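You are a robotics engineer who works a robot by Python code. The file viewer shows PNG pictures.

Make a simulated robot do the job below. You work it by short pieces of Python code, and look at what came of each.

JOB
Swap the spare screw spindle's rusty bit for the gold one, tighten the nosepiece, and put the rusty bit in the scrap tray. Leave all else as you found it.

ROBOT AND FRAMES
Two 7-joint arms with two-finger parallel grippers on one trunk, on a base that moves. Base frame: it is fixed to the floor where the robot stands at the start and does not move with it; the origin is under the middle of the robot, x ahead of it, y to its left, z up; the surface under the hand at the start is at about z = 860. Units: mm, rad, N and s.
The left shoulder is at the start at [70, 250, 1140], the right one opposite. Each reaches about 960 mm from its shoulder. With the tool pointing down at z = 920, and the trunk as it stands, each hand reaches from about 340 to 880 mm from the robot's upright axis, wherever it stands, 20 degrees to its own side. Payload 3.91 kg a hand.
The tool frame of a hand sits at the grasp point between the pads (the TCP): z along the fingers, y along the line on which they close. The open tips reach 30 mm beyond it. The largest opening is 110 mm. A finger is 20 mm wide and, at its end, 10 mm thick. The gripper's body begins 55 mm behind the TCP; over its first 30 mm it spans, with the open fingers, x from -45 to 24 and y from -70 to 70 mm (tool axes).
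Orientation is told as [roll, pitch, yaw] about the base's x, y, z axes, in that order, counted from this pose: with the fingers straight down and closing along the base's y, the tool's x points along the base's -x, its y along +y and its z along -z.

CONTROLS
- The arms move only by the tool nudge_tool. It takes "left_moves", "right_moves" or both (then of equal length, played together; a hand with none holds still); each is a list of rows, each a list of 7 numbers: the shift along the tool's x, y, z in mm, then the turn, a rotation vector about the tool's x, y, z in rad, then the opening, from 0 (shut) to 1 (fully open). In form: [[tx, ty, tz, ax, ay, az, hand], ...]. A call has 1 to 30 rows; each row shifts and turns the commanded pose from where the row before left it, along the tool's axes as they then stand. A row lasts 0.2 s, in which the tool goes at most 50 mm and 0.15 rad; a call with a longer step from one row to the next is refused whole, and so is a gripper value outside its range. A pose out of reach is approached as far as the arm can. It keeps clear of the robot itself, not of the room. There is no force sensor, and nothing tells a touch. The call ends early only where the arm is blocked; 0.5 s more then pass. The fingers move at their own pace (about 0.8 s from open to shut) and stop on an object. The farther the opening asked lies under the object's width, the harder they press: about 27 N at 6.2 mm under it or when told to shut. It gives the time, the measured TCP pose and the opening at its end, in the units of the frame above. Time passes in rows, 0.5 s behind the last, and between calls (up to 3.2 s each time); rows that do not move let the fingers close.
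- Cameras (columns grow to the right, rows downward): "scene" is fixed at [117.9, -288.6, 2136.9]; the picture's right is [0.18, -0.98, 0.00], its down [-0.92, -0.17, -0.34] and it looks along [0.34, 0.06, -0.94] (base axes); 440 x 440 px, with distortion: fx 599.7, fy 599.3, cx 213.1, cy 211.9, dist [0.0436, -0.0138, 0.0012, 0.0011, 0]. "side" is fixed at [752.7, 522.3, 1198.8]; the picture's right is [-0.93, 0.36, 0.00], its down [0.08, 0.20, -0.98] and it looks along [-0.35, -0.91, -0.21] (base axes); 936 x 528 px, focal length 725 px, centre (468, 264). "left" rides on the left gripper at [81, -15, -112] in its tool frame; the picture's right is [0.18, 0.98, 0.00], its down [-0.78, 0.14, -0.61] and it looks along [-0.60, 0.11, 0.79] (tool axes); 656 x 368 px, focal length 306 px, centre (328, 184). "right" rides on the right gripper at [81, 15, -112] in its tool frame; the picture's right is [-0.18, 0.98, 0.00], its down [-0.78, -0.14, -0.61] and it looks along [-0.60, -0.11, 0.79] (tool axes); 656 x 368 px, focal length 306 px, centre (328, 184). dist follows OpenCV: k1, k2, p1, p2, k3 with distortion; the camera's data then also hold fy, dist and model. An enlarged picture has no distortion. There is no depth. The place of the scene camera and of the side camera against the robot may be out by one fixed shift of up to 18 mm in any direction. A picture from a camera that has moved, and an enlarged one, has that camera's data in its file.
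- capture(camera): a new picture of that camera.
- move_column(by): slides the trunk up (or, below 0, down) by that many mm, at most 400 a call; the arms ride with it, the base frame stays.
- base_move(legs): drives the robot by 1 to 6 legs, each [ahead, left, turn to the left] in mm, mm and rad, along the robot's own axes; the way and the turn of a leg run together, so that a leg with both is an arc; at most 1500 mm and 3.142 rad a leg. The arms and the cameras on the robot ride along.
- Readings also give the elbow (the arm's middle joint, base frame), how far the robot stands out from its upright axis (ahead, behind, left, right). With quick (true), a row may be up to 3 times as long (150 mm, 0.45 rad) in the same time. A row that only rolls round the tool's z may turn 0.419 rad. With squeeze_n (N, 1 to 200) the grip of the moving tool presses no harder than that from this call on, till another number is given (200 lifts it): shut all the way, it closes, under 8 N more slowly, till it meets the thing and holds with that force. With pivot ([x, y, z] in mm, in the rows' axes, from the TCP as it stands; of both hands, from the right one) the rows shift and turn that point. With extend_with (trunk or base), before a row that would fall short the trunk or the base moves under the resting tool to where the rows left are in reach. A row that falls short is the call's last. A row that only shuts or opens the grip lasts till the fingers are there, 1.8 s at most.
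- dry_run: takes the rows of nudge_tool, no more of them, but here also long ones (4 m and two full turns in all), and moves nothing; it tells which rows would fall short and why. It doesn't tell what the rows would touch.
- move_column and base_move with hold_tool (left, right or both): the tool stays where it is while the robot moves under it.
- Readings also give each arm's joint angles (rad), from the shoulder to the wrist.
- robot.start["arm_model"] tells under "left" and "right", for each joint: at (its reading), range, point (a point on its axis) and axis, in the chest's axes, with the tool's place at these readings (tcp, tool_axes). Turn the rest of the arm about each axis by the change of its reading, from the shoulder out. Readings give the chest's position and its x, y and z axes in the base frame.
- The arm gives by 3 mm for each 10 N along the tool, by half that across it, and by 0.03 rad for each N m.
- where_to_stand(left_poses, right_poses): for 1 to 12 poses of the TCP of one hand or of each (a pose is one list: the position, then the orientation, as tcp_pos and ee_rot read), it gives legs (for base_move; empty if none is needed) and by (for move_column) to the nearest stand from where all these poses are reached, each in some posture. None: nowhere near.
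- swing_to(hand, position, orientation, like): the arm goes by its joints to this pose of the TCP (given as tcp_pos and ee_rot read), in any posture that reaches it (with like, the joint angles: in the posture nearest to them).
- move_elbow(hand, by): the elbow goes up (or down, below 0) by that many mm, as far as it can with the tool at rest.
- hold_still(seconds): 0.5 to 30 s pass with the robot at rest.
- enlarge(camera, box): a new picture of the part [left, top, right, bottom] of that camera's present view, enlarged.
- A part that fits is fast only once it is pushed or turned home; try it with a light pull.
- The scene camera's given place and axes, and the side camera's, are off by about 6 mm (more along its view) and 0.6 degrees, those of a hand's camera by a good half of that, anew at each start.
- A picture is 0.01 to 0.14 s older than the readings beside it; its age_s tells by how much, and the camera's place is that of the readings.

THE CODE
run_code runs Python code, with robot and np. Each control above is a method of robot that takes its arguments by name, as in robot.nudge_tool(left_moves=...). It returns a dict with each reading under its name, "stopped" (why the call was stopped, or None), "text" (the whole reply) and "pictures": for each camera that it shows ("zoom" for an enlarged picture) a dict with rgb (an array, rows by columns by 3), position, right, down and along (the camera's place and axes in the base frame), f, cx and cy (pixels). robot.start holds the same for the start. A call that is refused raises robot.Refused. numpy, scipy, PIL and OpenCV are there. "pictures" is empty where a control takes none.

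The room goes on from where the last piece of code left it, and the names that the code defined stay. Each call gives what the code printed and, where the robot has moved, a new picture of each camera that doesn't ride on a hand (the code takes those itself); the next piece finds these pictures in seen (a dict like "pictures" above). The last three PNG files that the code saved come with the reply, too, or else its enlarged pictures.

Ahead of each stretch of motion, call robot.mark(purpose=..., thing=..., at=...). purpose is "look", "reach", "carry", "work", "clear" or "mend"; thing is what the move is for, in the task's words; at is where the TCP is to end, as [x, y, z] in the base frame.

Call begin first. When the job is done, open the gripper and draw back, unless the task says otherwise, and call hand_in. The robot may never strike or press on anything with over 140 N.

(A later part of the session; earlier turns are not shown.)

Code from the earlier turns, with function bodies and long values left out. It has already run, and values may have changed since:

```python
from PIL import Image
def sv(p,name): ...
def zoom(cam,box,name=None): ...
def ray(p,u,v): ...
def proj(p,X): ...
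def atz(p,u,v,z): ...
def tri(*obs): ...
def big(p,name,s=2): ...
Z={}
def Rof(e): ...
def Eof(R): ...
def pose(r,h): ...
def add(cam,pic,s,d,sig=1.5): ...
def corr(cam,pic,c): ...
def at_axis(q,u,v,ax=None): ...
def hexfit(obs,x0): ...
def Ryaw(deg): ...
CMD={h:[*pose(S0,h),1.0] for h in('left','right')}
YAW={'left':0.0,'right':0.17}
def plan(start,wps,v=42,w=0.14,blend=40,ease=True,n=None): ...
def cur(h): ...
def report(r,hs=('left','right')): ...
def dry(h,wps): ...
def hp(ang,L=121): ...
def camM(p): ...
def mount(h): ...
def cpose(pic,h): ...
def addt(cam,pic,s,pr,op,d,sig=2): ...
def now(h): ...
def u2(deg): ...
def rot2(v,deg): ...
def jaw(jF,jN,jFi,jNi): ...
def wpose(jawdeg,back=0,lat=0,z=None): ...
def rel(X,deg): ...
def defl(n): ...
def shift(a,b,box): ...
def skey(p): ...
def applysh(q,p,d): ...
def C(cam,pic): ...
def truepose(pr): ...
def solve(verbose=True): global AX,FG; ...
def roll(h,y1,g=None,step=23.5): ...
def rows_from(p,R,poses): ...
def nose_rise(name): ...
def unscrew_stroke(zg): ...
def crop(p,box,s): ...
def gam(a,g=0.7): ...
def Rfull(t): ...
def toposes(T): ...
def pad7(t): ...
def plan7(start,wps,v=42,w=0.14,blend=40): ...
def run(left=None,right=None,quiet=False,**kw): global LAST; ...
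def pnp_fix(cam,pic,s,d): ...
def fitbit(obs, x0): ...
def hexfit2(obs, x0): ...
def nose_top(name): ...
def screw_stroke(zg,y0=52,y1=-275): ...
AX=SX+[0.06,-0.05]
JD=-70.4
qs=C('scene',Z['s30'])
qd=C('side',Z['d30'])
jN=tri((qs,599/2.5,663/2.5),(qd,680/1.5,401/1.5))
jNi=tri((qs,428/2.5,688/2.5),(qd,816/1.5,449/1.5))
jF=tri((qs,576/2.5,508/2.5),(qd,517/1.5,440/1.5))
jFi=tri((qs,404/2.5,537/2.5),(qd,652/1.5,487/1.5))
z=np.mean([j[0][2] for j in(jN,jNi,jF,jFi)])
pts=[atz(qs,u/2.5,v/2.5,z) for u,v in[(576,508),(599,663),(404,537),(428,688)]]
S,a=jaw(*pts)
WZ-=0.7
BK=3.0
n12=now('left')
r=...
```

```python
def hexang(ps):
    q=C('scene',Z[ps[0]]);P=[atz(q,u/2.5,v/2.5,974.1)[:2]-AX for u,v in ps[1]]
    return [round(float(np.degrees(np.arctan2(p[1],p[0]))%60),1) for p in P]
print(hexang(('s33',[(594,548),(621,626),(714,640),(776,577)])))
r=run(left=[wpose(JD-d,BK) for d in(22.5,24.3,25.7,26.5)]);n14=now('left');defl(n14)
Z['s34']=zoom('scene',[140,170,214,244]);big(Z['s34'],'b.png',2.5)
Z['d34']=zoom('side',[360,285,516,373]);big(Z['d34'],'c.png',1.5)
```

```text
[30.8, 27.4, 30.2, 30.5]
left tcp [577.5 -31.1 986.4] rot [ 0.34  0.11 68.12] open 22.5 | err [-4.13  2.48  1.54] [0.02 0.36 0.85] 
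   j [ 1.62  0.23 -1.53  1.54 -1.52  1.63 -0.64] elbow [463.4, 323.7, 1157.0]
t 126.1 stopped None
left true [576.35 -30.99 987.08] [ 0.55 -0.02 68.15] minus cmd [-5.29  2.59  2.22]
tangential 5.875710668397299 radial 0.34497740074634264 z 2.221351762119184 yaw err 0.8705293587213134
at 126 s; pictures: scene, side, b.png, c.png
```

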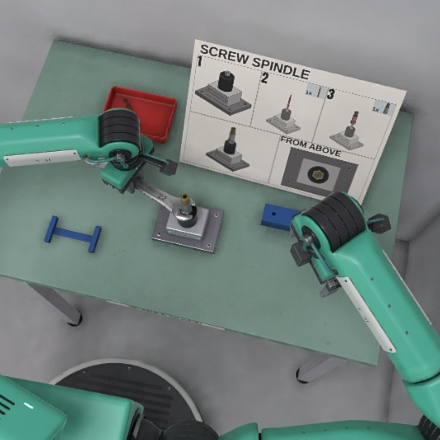

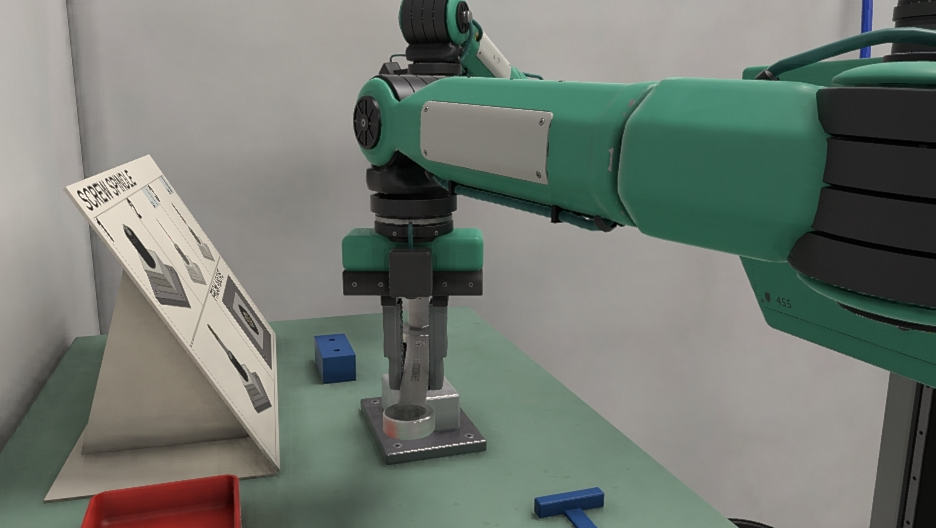

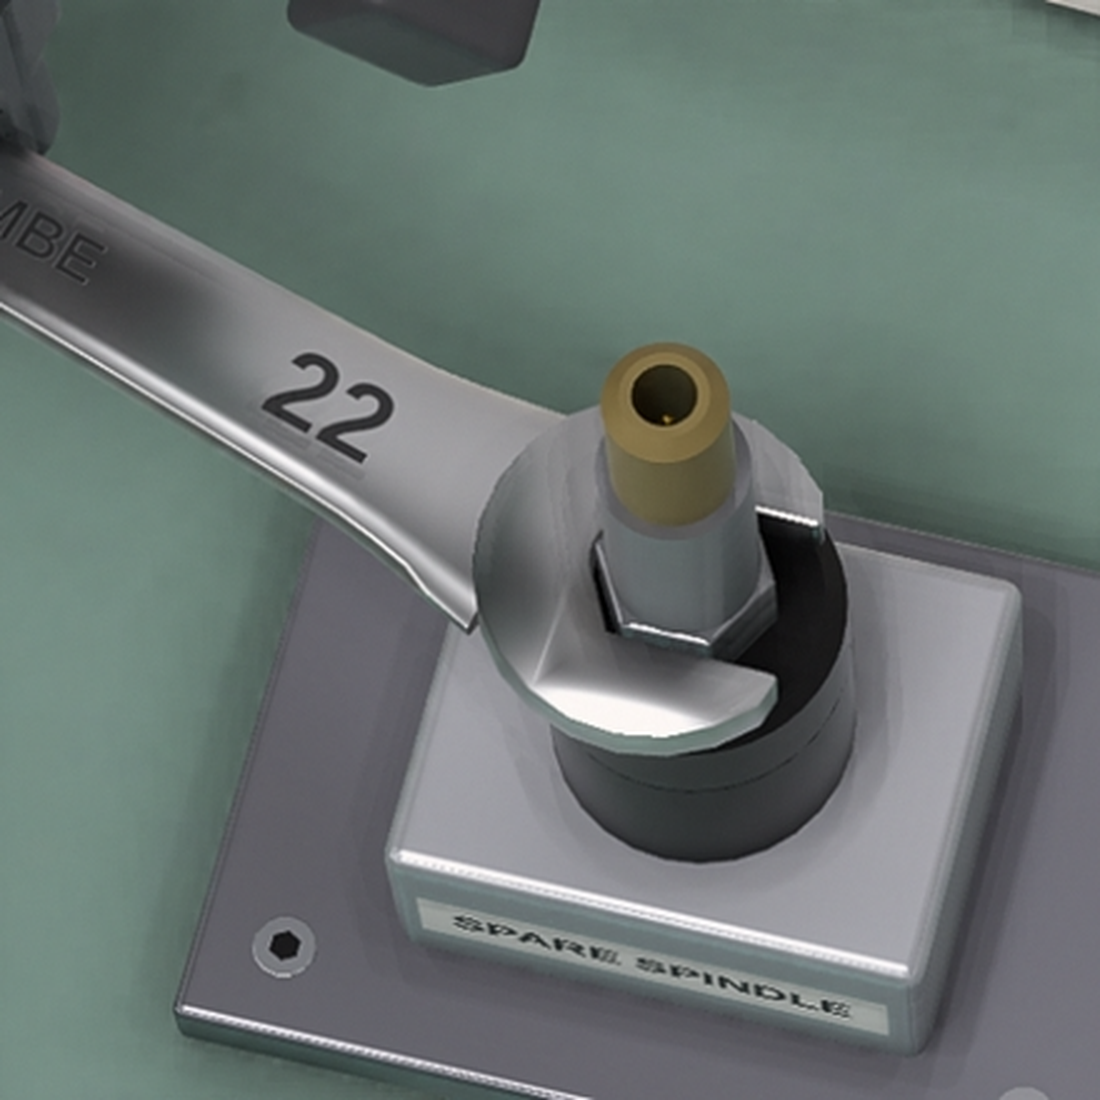

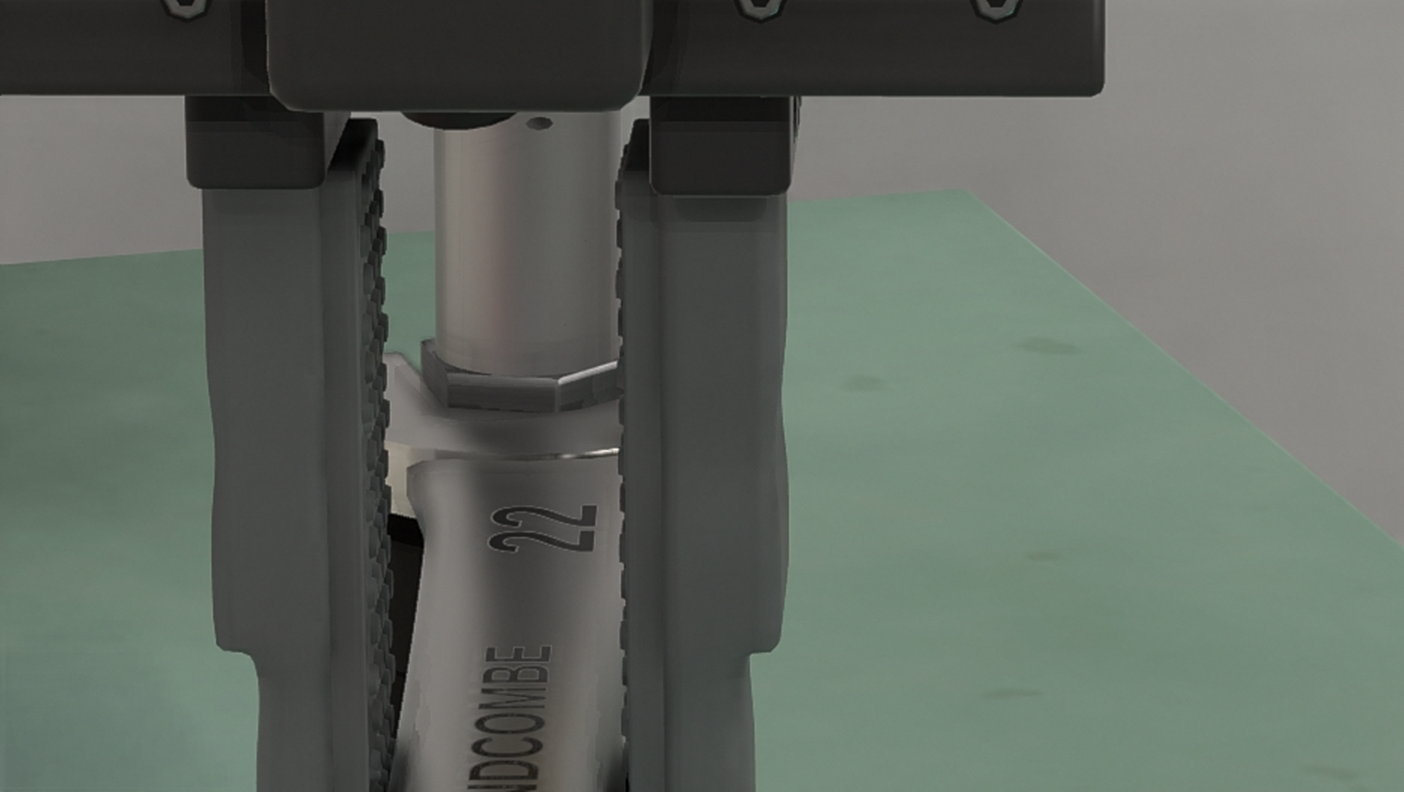

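```python
def edge_rows(p,cols,y0,y1,ch=2):
    a=p['rgb'].astype(float);out=[]
    for c in cols:
        col=a[y0:y1,c,ch];d=np.abs(np.diff(col));i=np.argmax(np.convolve(d,np.ones(3),'same'))
        lo=col[max(i-6,0):i-3].mean();hi=col[i+5:i+8].mean();seg=(col[i-3:i+5]-lo)/(hi-lo)
        out.append(y0+i+5-seg.sum())
    return np.array(out)
cols=range(325,385)
ref=np.mean([edge_rows(Z[k],cols,22,55) for k in('d3','d4','d5')],0)
for k in('d3','d4','d5','d7','d8','d30'):
    e=edge_rows(Z[k],cols,22,55)-ref;print(k,'rise mm %.3f'%(-np.median(e)/5.8),'mean %.3f'%(-e.mean()/5.8),'deg %.1f'%(-e.mean()/5.8*240))
cols=range(435,485)
ref=edge_rows(Z['d_top'],cols,178,208)
for k in('d_top8','d10','u3','u4'):
    e=edge_rows(Z[k],cols,178,208)-ref;print(k,'rise mm %.3f'%(-np.median(e)/5.15),'deg %.1f'%(-e.mean()/5.15*240))
```

```text
d3 rise mm -0.000 mean 0.000 deg 0.0
d4 rise mm 0.003 mean 0.002 deg 0.5
d5 rise mm -0.002 mean -0.002 deg -0.5
d7 rise mm 0.023 mean 0.026 deg 6.2
d8 rise mm 0.093 mean 0.102 deg 24.4
d30 rise mm 0.097 mean 0.097 deg 23.2
d_top8 rise mm 0.125 deg 30.4
d10 rise mm 0.089 deg 22.6
u3 rise mm 0.275 deg 71.2
u4 rise mm -0.041 deg -5.7
at 126 s; pictures: none, as the robot has not moved
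```

```python
def arc(p,c0,c1,y0,y1):
    a=p['rgb'].astype(float);f=a[...,2]/(a[...,0]+a[...,1]+1)*2   # blue share: brass vs steel
    g=a[...,2];out=[]
    for c in range(c0,c1):
        col=g[y0:y1,c];d=np.diff(col);i=np.argmax(np.convolve(d,np.ones(2),'same'))
        w=np.clip(d[i-2:i+2],0,None);out.append(y0+1+(np.arange(i-2,i+2)*w).sum()/w.sum())
    return np.array(out)
import matplotlib;matplotlib.use('Agg');import matplotlib.pyplot as plt
fig,ax=plt.subplots(2,1,figsize=(12,9))
ref=arc(Z['d4'],304,400,22,52)
for k in('d3','d5','d7','d8','d30'):
    e=arc(Z[k],304,400,22,52);ax[0].plot(e,label=k);print(k,'mm %.3f deg %.1f'%(-(e-ref).mean()/5.8,-(e-ref).mean()/5.8*240))
ref=arc(Z['d_top'],420,500,175,205);ax[1].plot(ref,label='orig')
for k in('d_top8','d10','u3','u4'):
    e=arc(Z[k],420,500,175,205);ax[1].plot(e,label=k);print(k,'mm %.3f deg %.1f'%(-(e-ref).mean()/5.15,-(e-ref).mean()/5.15*240))
ax[0].legend();ax[1].legend();plt.savefig('a.png')
```

```text
Traceback (most recent call last):
  File "code66", line 8, in <module>
    import matplotlib;matplotlib.use('Agg');import matplotlib.pyplot as plt
    ^^^^^^^^^^^^^^^^^
ModuleNotFoundError: No module named 'matplotlib'
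at 126 s; pictures: none, as the robot has not moved
```

```python
ref=arc(Z['d4'],304,400,22,52);print(ref[::6])
for k in('d3','d5','d7','d8','d30'):
    e=arc(Z[k],304,400,22,52);print(k,'mm %.3f deg %.1f'%(-(e-ref).mean()/5.8,-(e-ref).mean()/5.8*240),(ref-e)[::6])
ref=arc(Z['d_top'],420,500,175,205)
for k in('d_top8','d10','u3','u4'):
    e=arc(Z[k],420,500,175,205);print(k,'mm %.3f deg %.1f'%(-(e-ref).mean()/5.15,-(e-ref).mean()/5.15*240),(ref-e)[::6])
Image.fromarray(np.vstack([crop(Z[k],(285,10,420,55),8) for k in('d4','d8','d30')])).save('a.png')
```

```text
[35.73 36.9  37.91 38.85 39.61 39.94 40.22 40.32 40.4  40.15 40.07 39.61 38.91 38.4  37.32 35.96]
d3 mm 0.005 deg 1.2 [-0.02  0.01  0.03  0.01  0.02  0.03  0.07 -0.12  0.   -0.02  0.17 -0.08  0.06  0.08  0.04  0.04]
d5 mm -0.019 deg -4.5 [-0.02  0.02  0.01  0.02  0.04  0.04  0.06 -0.12 -0.07 -0.05  0.18 -0.07  0.03  0.05 -0.01  0.05]
d7 mm 0.112 deg 26.8 [ 0.14  0.08  0.12  0.13  0.28  0.15  0.32  0.18  0.2   0.13  0.24  0.23 -0.02  0.55  0.36  4.65]
d8 mm 0.175 deg 42.0 [1.11 1.07 1.13 1.13 1.1  1.19 1.43 1.24 1.29 1.22 1.33 1.24 1.11 1.36 1.13 1.13]
d30 mm 0.056 deg 13.5 [0.83 0.29 0.33 0.25 0.71 0.35 0.38 0.55 0.62 0.37 0.66 0.58 0.46 0.71 0.47 0.38]
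d_top8 mm 0.214 deg 51.3 [0.96 1.04 1.02 1.11 1.04 1.08 1.13 0.98 1.06 1.06 0.94 0.97 0.98 5.17]
d10 mm 0.291 deg 69.8 [5.44 4.75 1.07 1.04 1.1  1.07 1.16 1.01 1.22 1.31 1.04 1.15 1.13 1.13]
u3 mm 0.518 deg 124.3 [6.32 5.68 1.92 1.98 2.3  2.22 2.16 2.03 2.23 2.32 2.04 2.22 2.4  2.17]
u4 mm 0.182 deg 43.7 [4.77 4.06 0.22 0.37 0.78 0.55 0.39 0.42 0.71 0.64 0.45 0.47 0.57 0.4 ]
at 126 s; pictures: a.png
```

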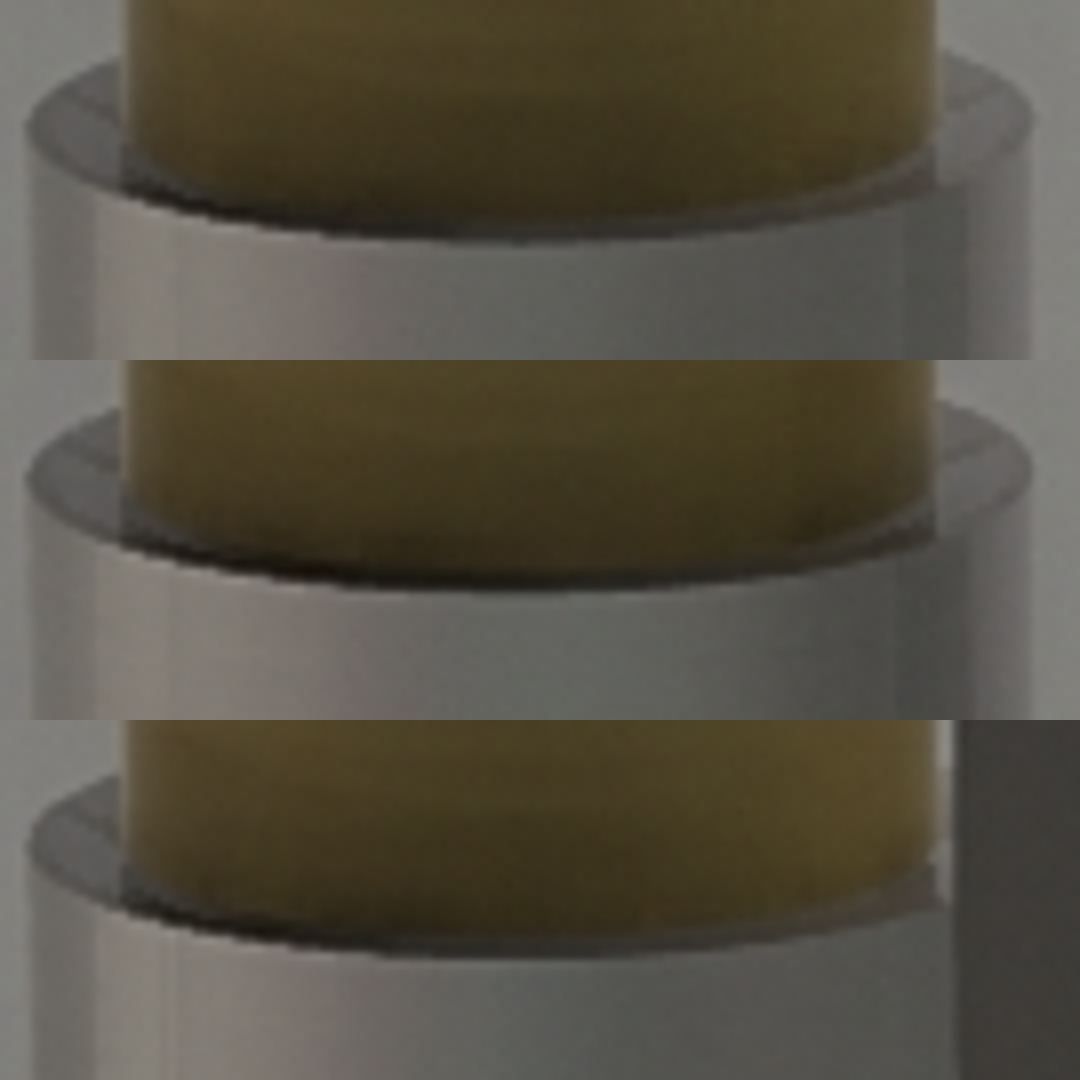

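```python
robot.mark(purpose='clear',thing='wrench off the nosepiece',at=wpose(JD-23.5,45)[:3])
J2=JD-23.6
r=run(left=[wpose(JD-25.2,BK),wpose(J2,BK),wpose(J2,8),wpose(J2,18)],quiet=False)
robot.mark(purpose='carry',thing='wrench back to its rests',at=[470,106,896])
T=plan(cur('left'),[wpose(J2,75),[470.2,106,960,86.6,0],[470.2,106,899,86.6,0]],v=32,blend=28)
print(np.round(T,1))
r=run(left=T);n15=now('left')
Z['s35']=zoom('scene',[70,205,144,279]);big(Z['s35'],'a.png',2)
Z['d35']=zoom('side',[490,438,650,528]);big(Z['d35'],'b.png',1.2)
Z['d35b']=zoom('side',[345,255,495,355]);big(Z['d35b'],'c.png',1.5)
```

```text
left tcp [575.8 -16.5 987.4] rot [-0.06 -0.23 69.9 ] open 22.3 | err [-0.93  0.01  2.54] [ 0.2  -0.13 -0.28] 
   j [ 1.62  0.27 -1.52  1.59 -1.53  1.63 -0.6 ] elbow [461.8, 338.7, 1158.4]
t 127.4 stopped None
[[577.5  -5.2 984.9  70.2   0. ]
 [578.8  20.3 984.7  70.3   0. ]
 [568.4  45.9 982.1  72.    0. ]
 [545.3  61.4 976.9  75.4   0. ]
 [521.3  75.7 971.5  79.    0. ]
 [497.3  89.9 966.1  82.6   0. ]
 [475.7 102.7 954.5  85.8   0. ]
 [470.2 106.  927.4  86.6   0. ]
 [470.2 106.  906.1  86.6   0. ]
 [470.2 106.  899.   86.6   0. ]]
left tcp [467.2 108.4 899.2] rot [ 0.11  0.   86.63] open 22.3 | err [-3.   2.4  0.2] [0.01 0.11 0.03] 
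   j [ 1.49  0.64 -1.61  2.09 -1.68  1.52 -0.17] elbow [402.0, 475.0, 1110.6]
t 129.9 stopped None
left true [466.84 108.23 899.07] [-0.05 -0.2  86.61] minus cmd [-3.36  2.23  0.07]
at 130 s; pictures: scene, side, a.png, b.png, c.png
```

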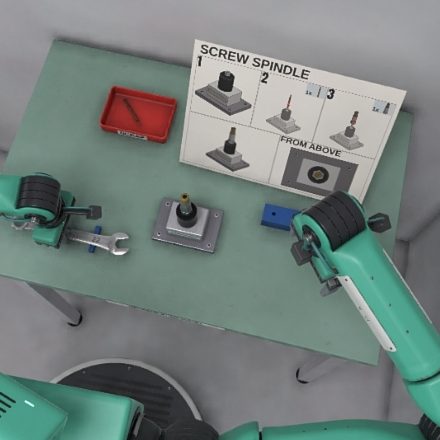

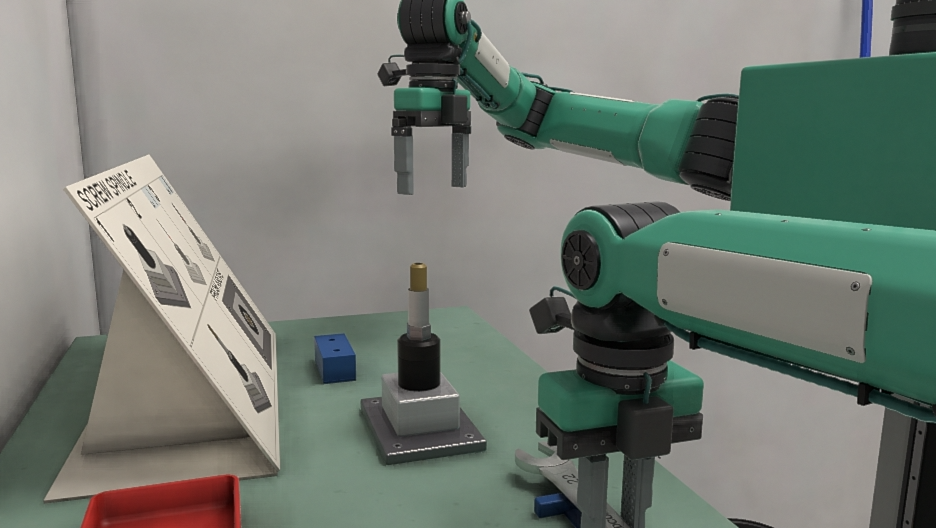

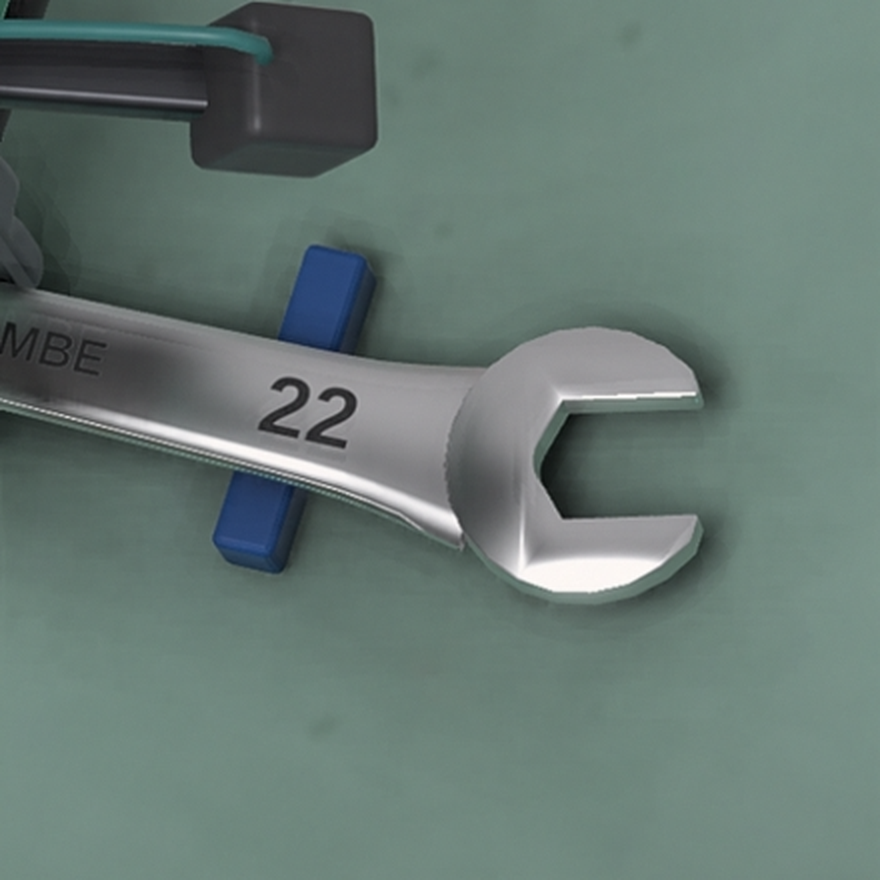

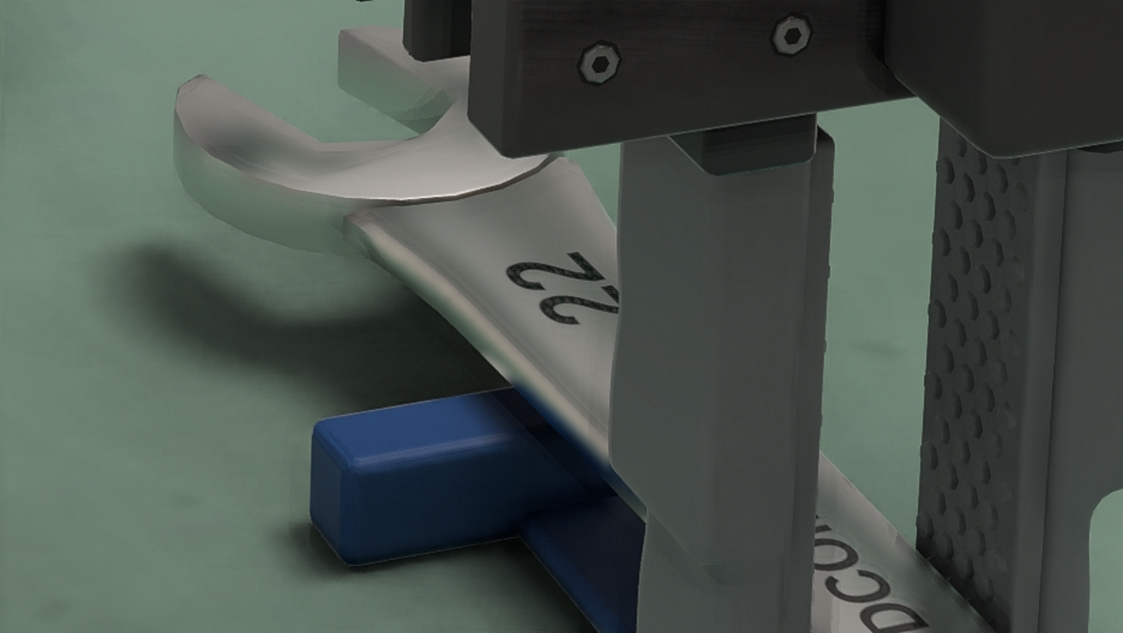

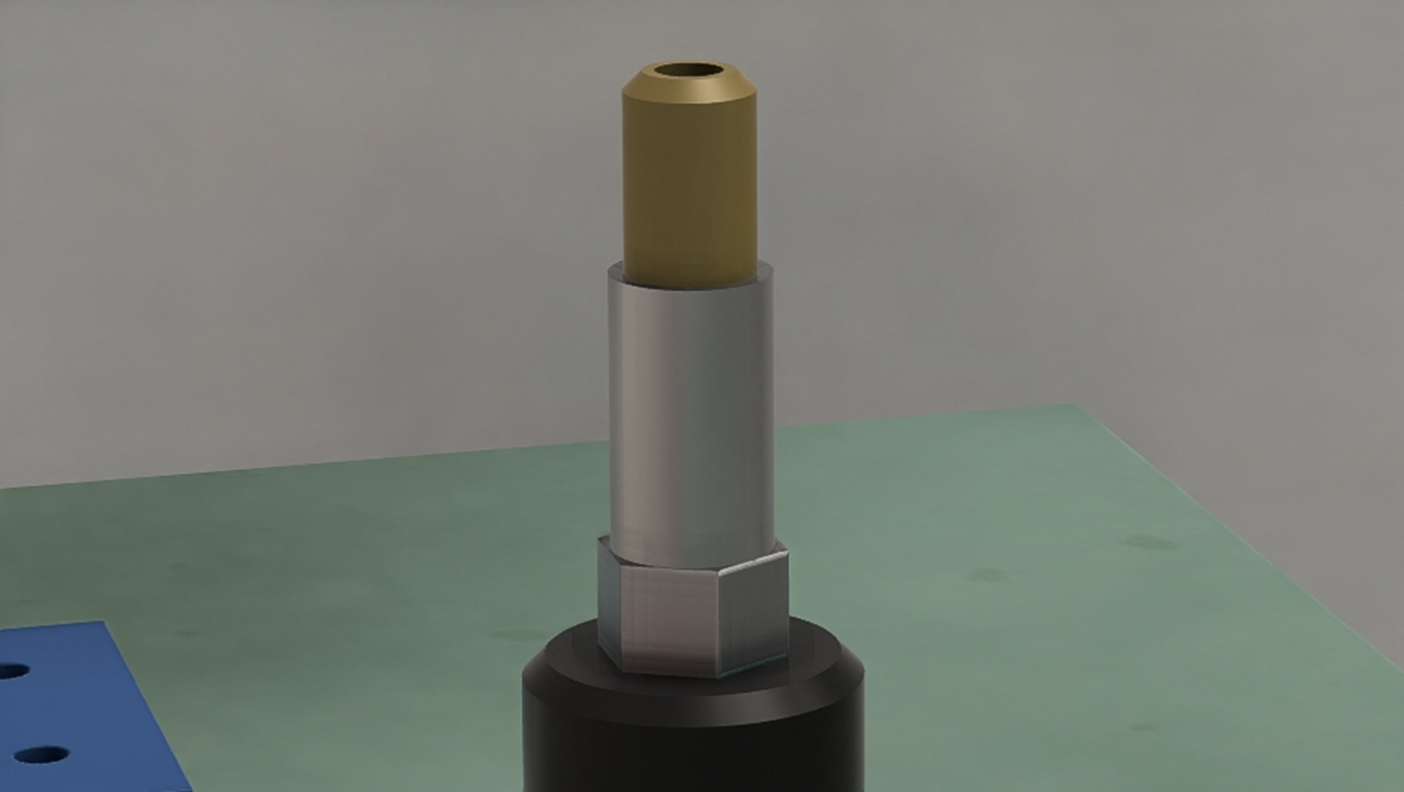

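```python
e=arc(Z['d_top'],432,490,175,205)-arc(Z['d35b'],432,490,175,205)
print('rise vs. start px',np.median(e),e.mean(),'deg',np.median(e)/1.04*48.2, shift(Z['d_top'],Z['d35b'],(400,25,520,200)))
if np.median(e)<0.08:
    r=run(left=[[471,105.5,896.5,86.6,0],[471.3,105.3,894.7,86.6,0],[471.3,105.3,894.7,86.6,.42]])
    robot.mark(purpose='clear',thing='wrench',at=[455,170,1080])
    r=run(left=plan(cur('left'),[[471.3,105.3,985,86.6,.5],[455,190,1080,75,1]],v=40,blend=35))
    Z['s36']=zoom('scene',[0,70,240,310]);big(Z['s36'],'a.png',2.2)
    Z['s37']=zoom('scene',[150,175,224,249]);big(Z['s37'],'b.png',2)
    Z['d37']=zoom('side',[280,240,680,528]);big(Z['d37'],'c.png',1.4)
```

```text
rise vs. start px 0.002203841758728231 -0.005782840366743687 deg 0.10213958920259686 (np.float32(-0.061065674), np.float32(0.017526627), 0.9981939196586609)
left tcp [469.9 106.2 894.7] rot [ 0.17  0.   86.63] open 46.4 | err [-1.4  0.9  0. ] [0.01 0.17 0.03] 
   j [ 1.49  0.64 -1.63  2.08 -1.68  1.51 -0.18] elbow [403.3, 471.3, 1111.2]
t 130.7 stopped None
left tcp [ 453.6  188.1 1081.3] rot [-0.06 -0.17 75.  ] open 110.0 | err [-1.4 -1.9  1.3] [ 0.15 -0.1   0.  ] 
   j [ 1.76  0.84 -1.39  2.14 -1.3   1.77 -0.5 ] elbow [344.6, 534.9, 1193.9]
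t 132.8 stopped None
at 133 s; pictures: scene, side, a.png, b.png, c.png
```

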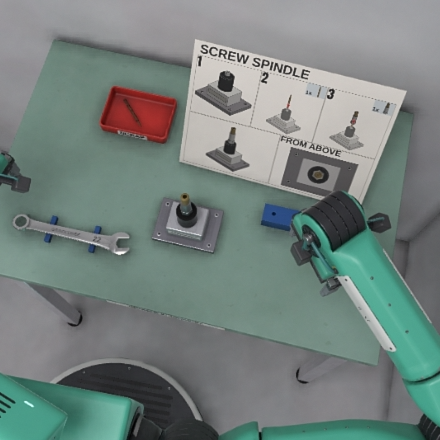

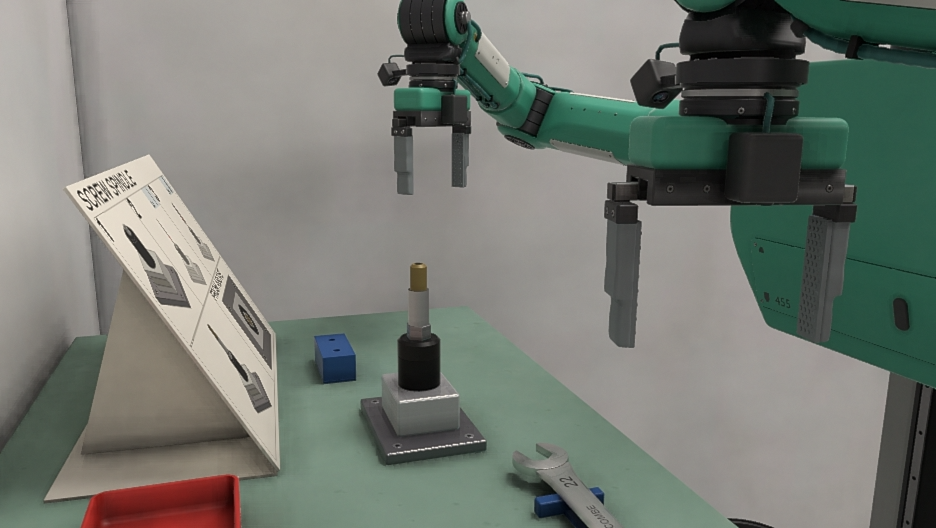

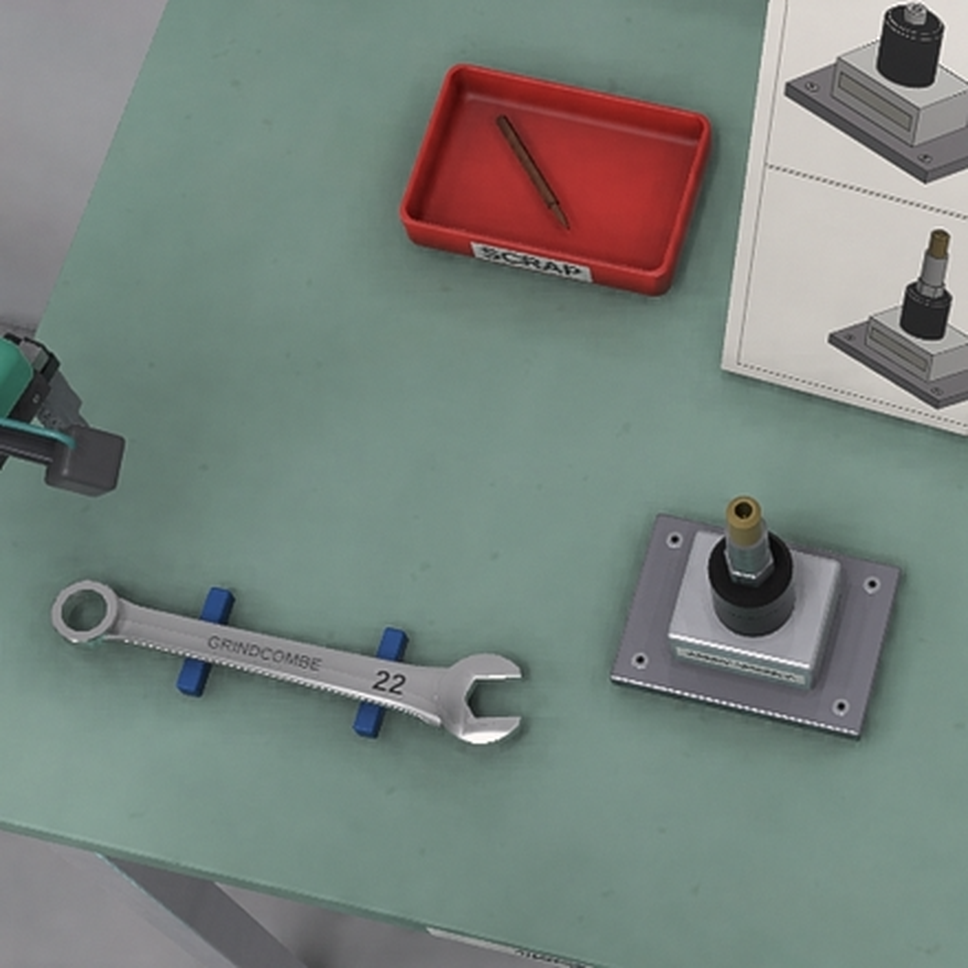

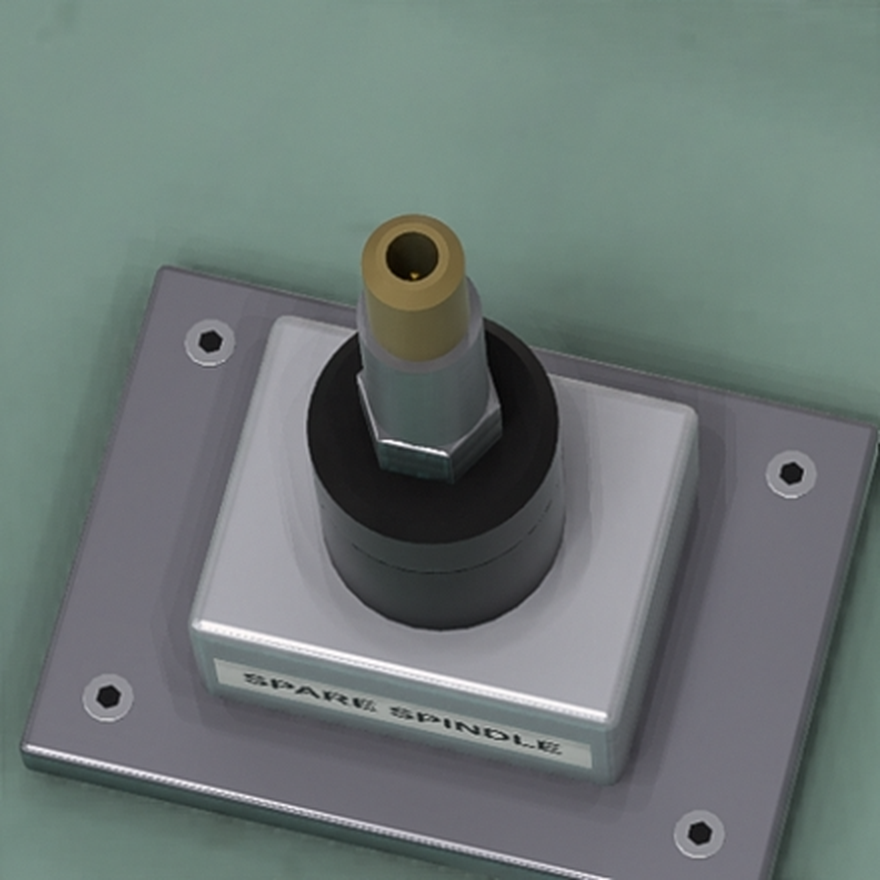

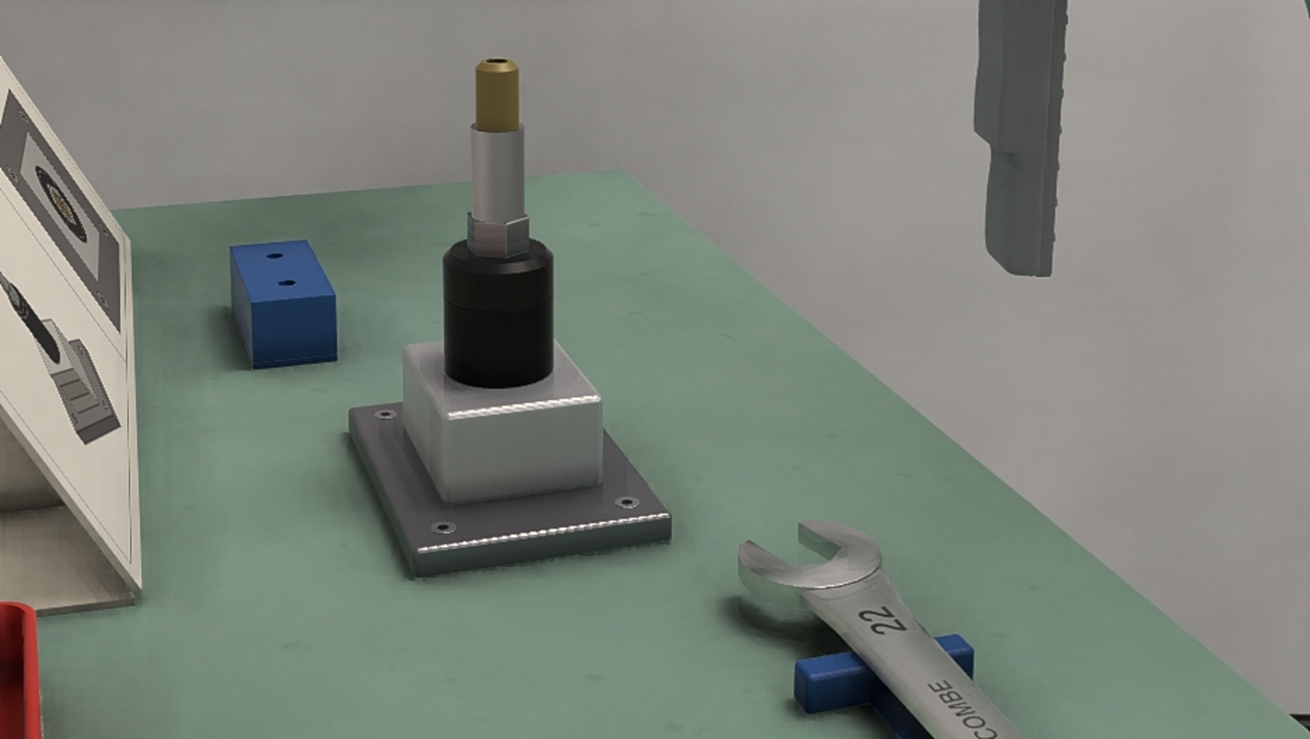

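Request:
hand_in()

```text
Handed in.
```

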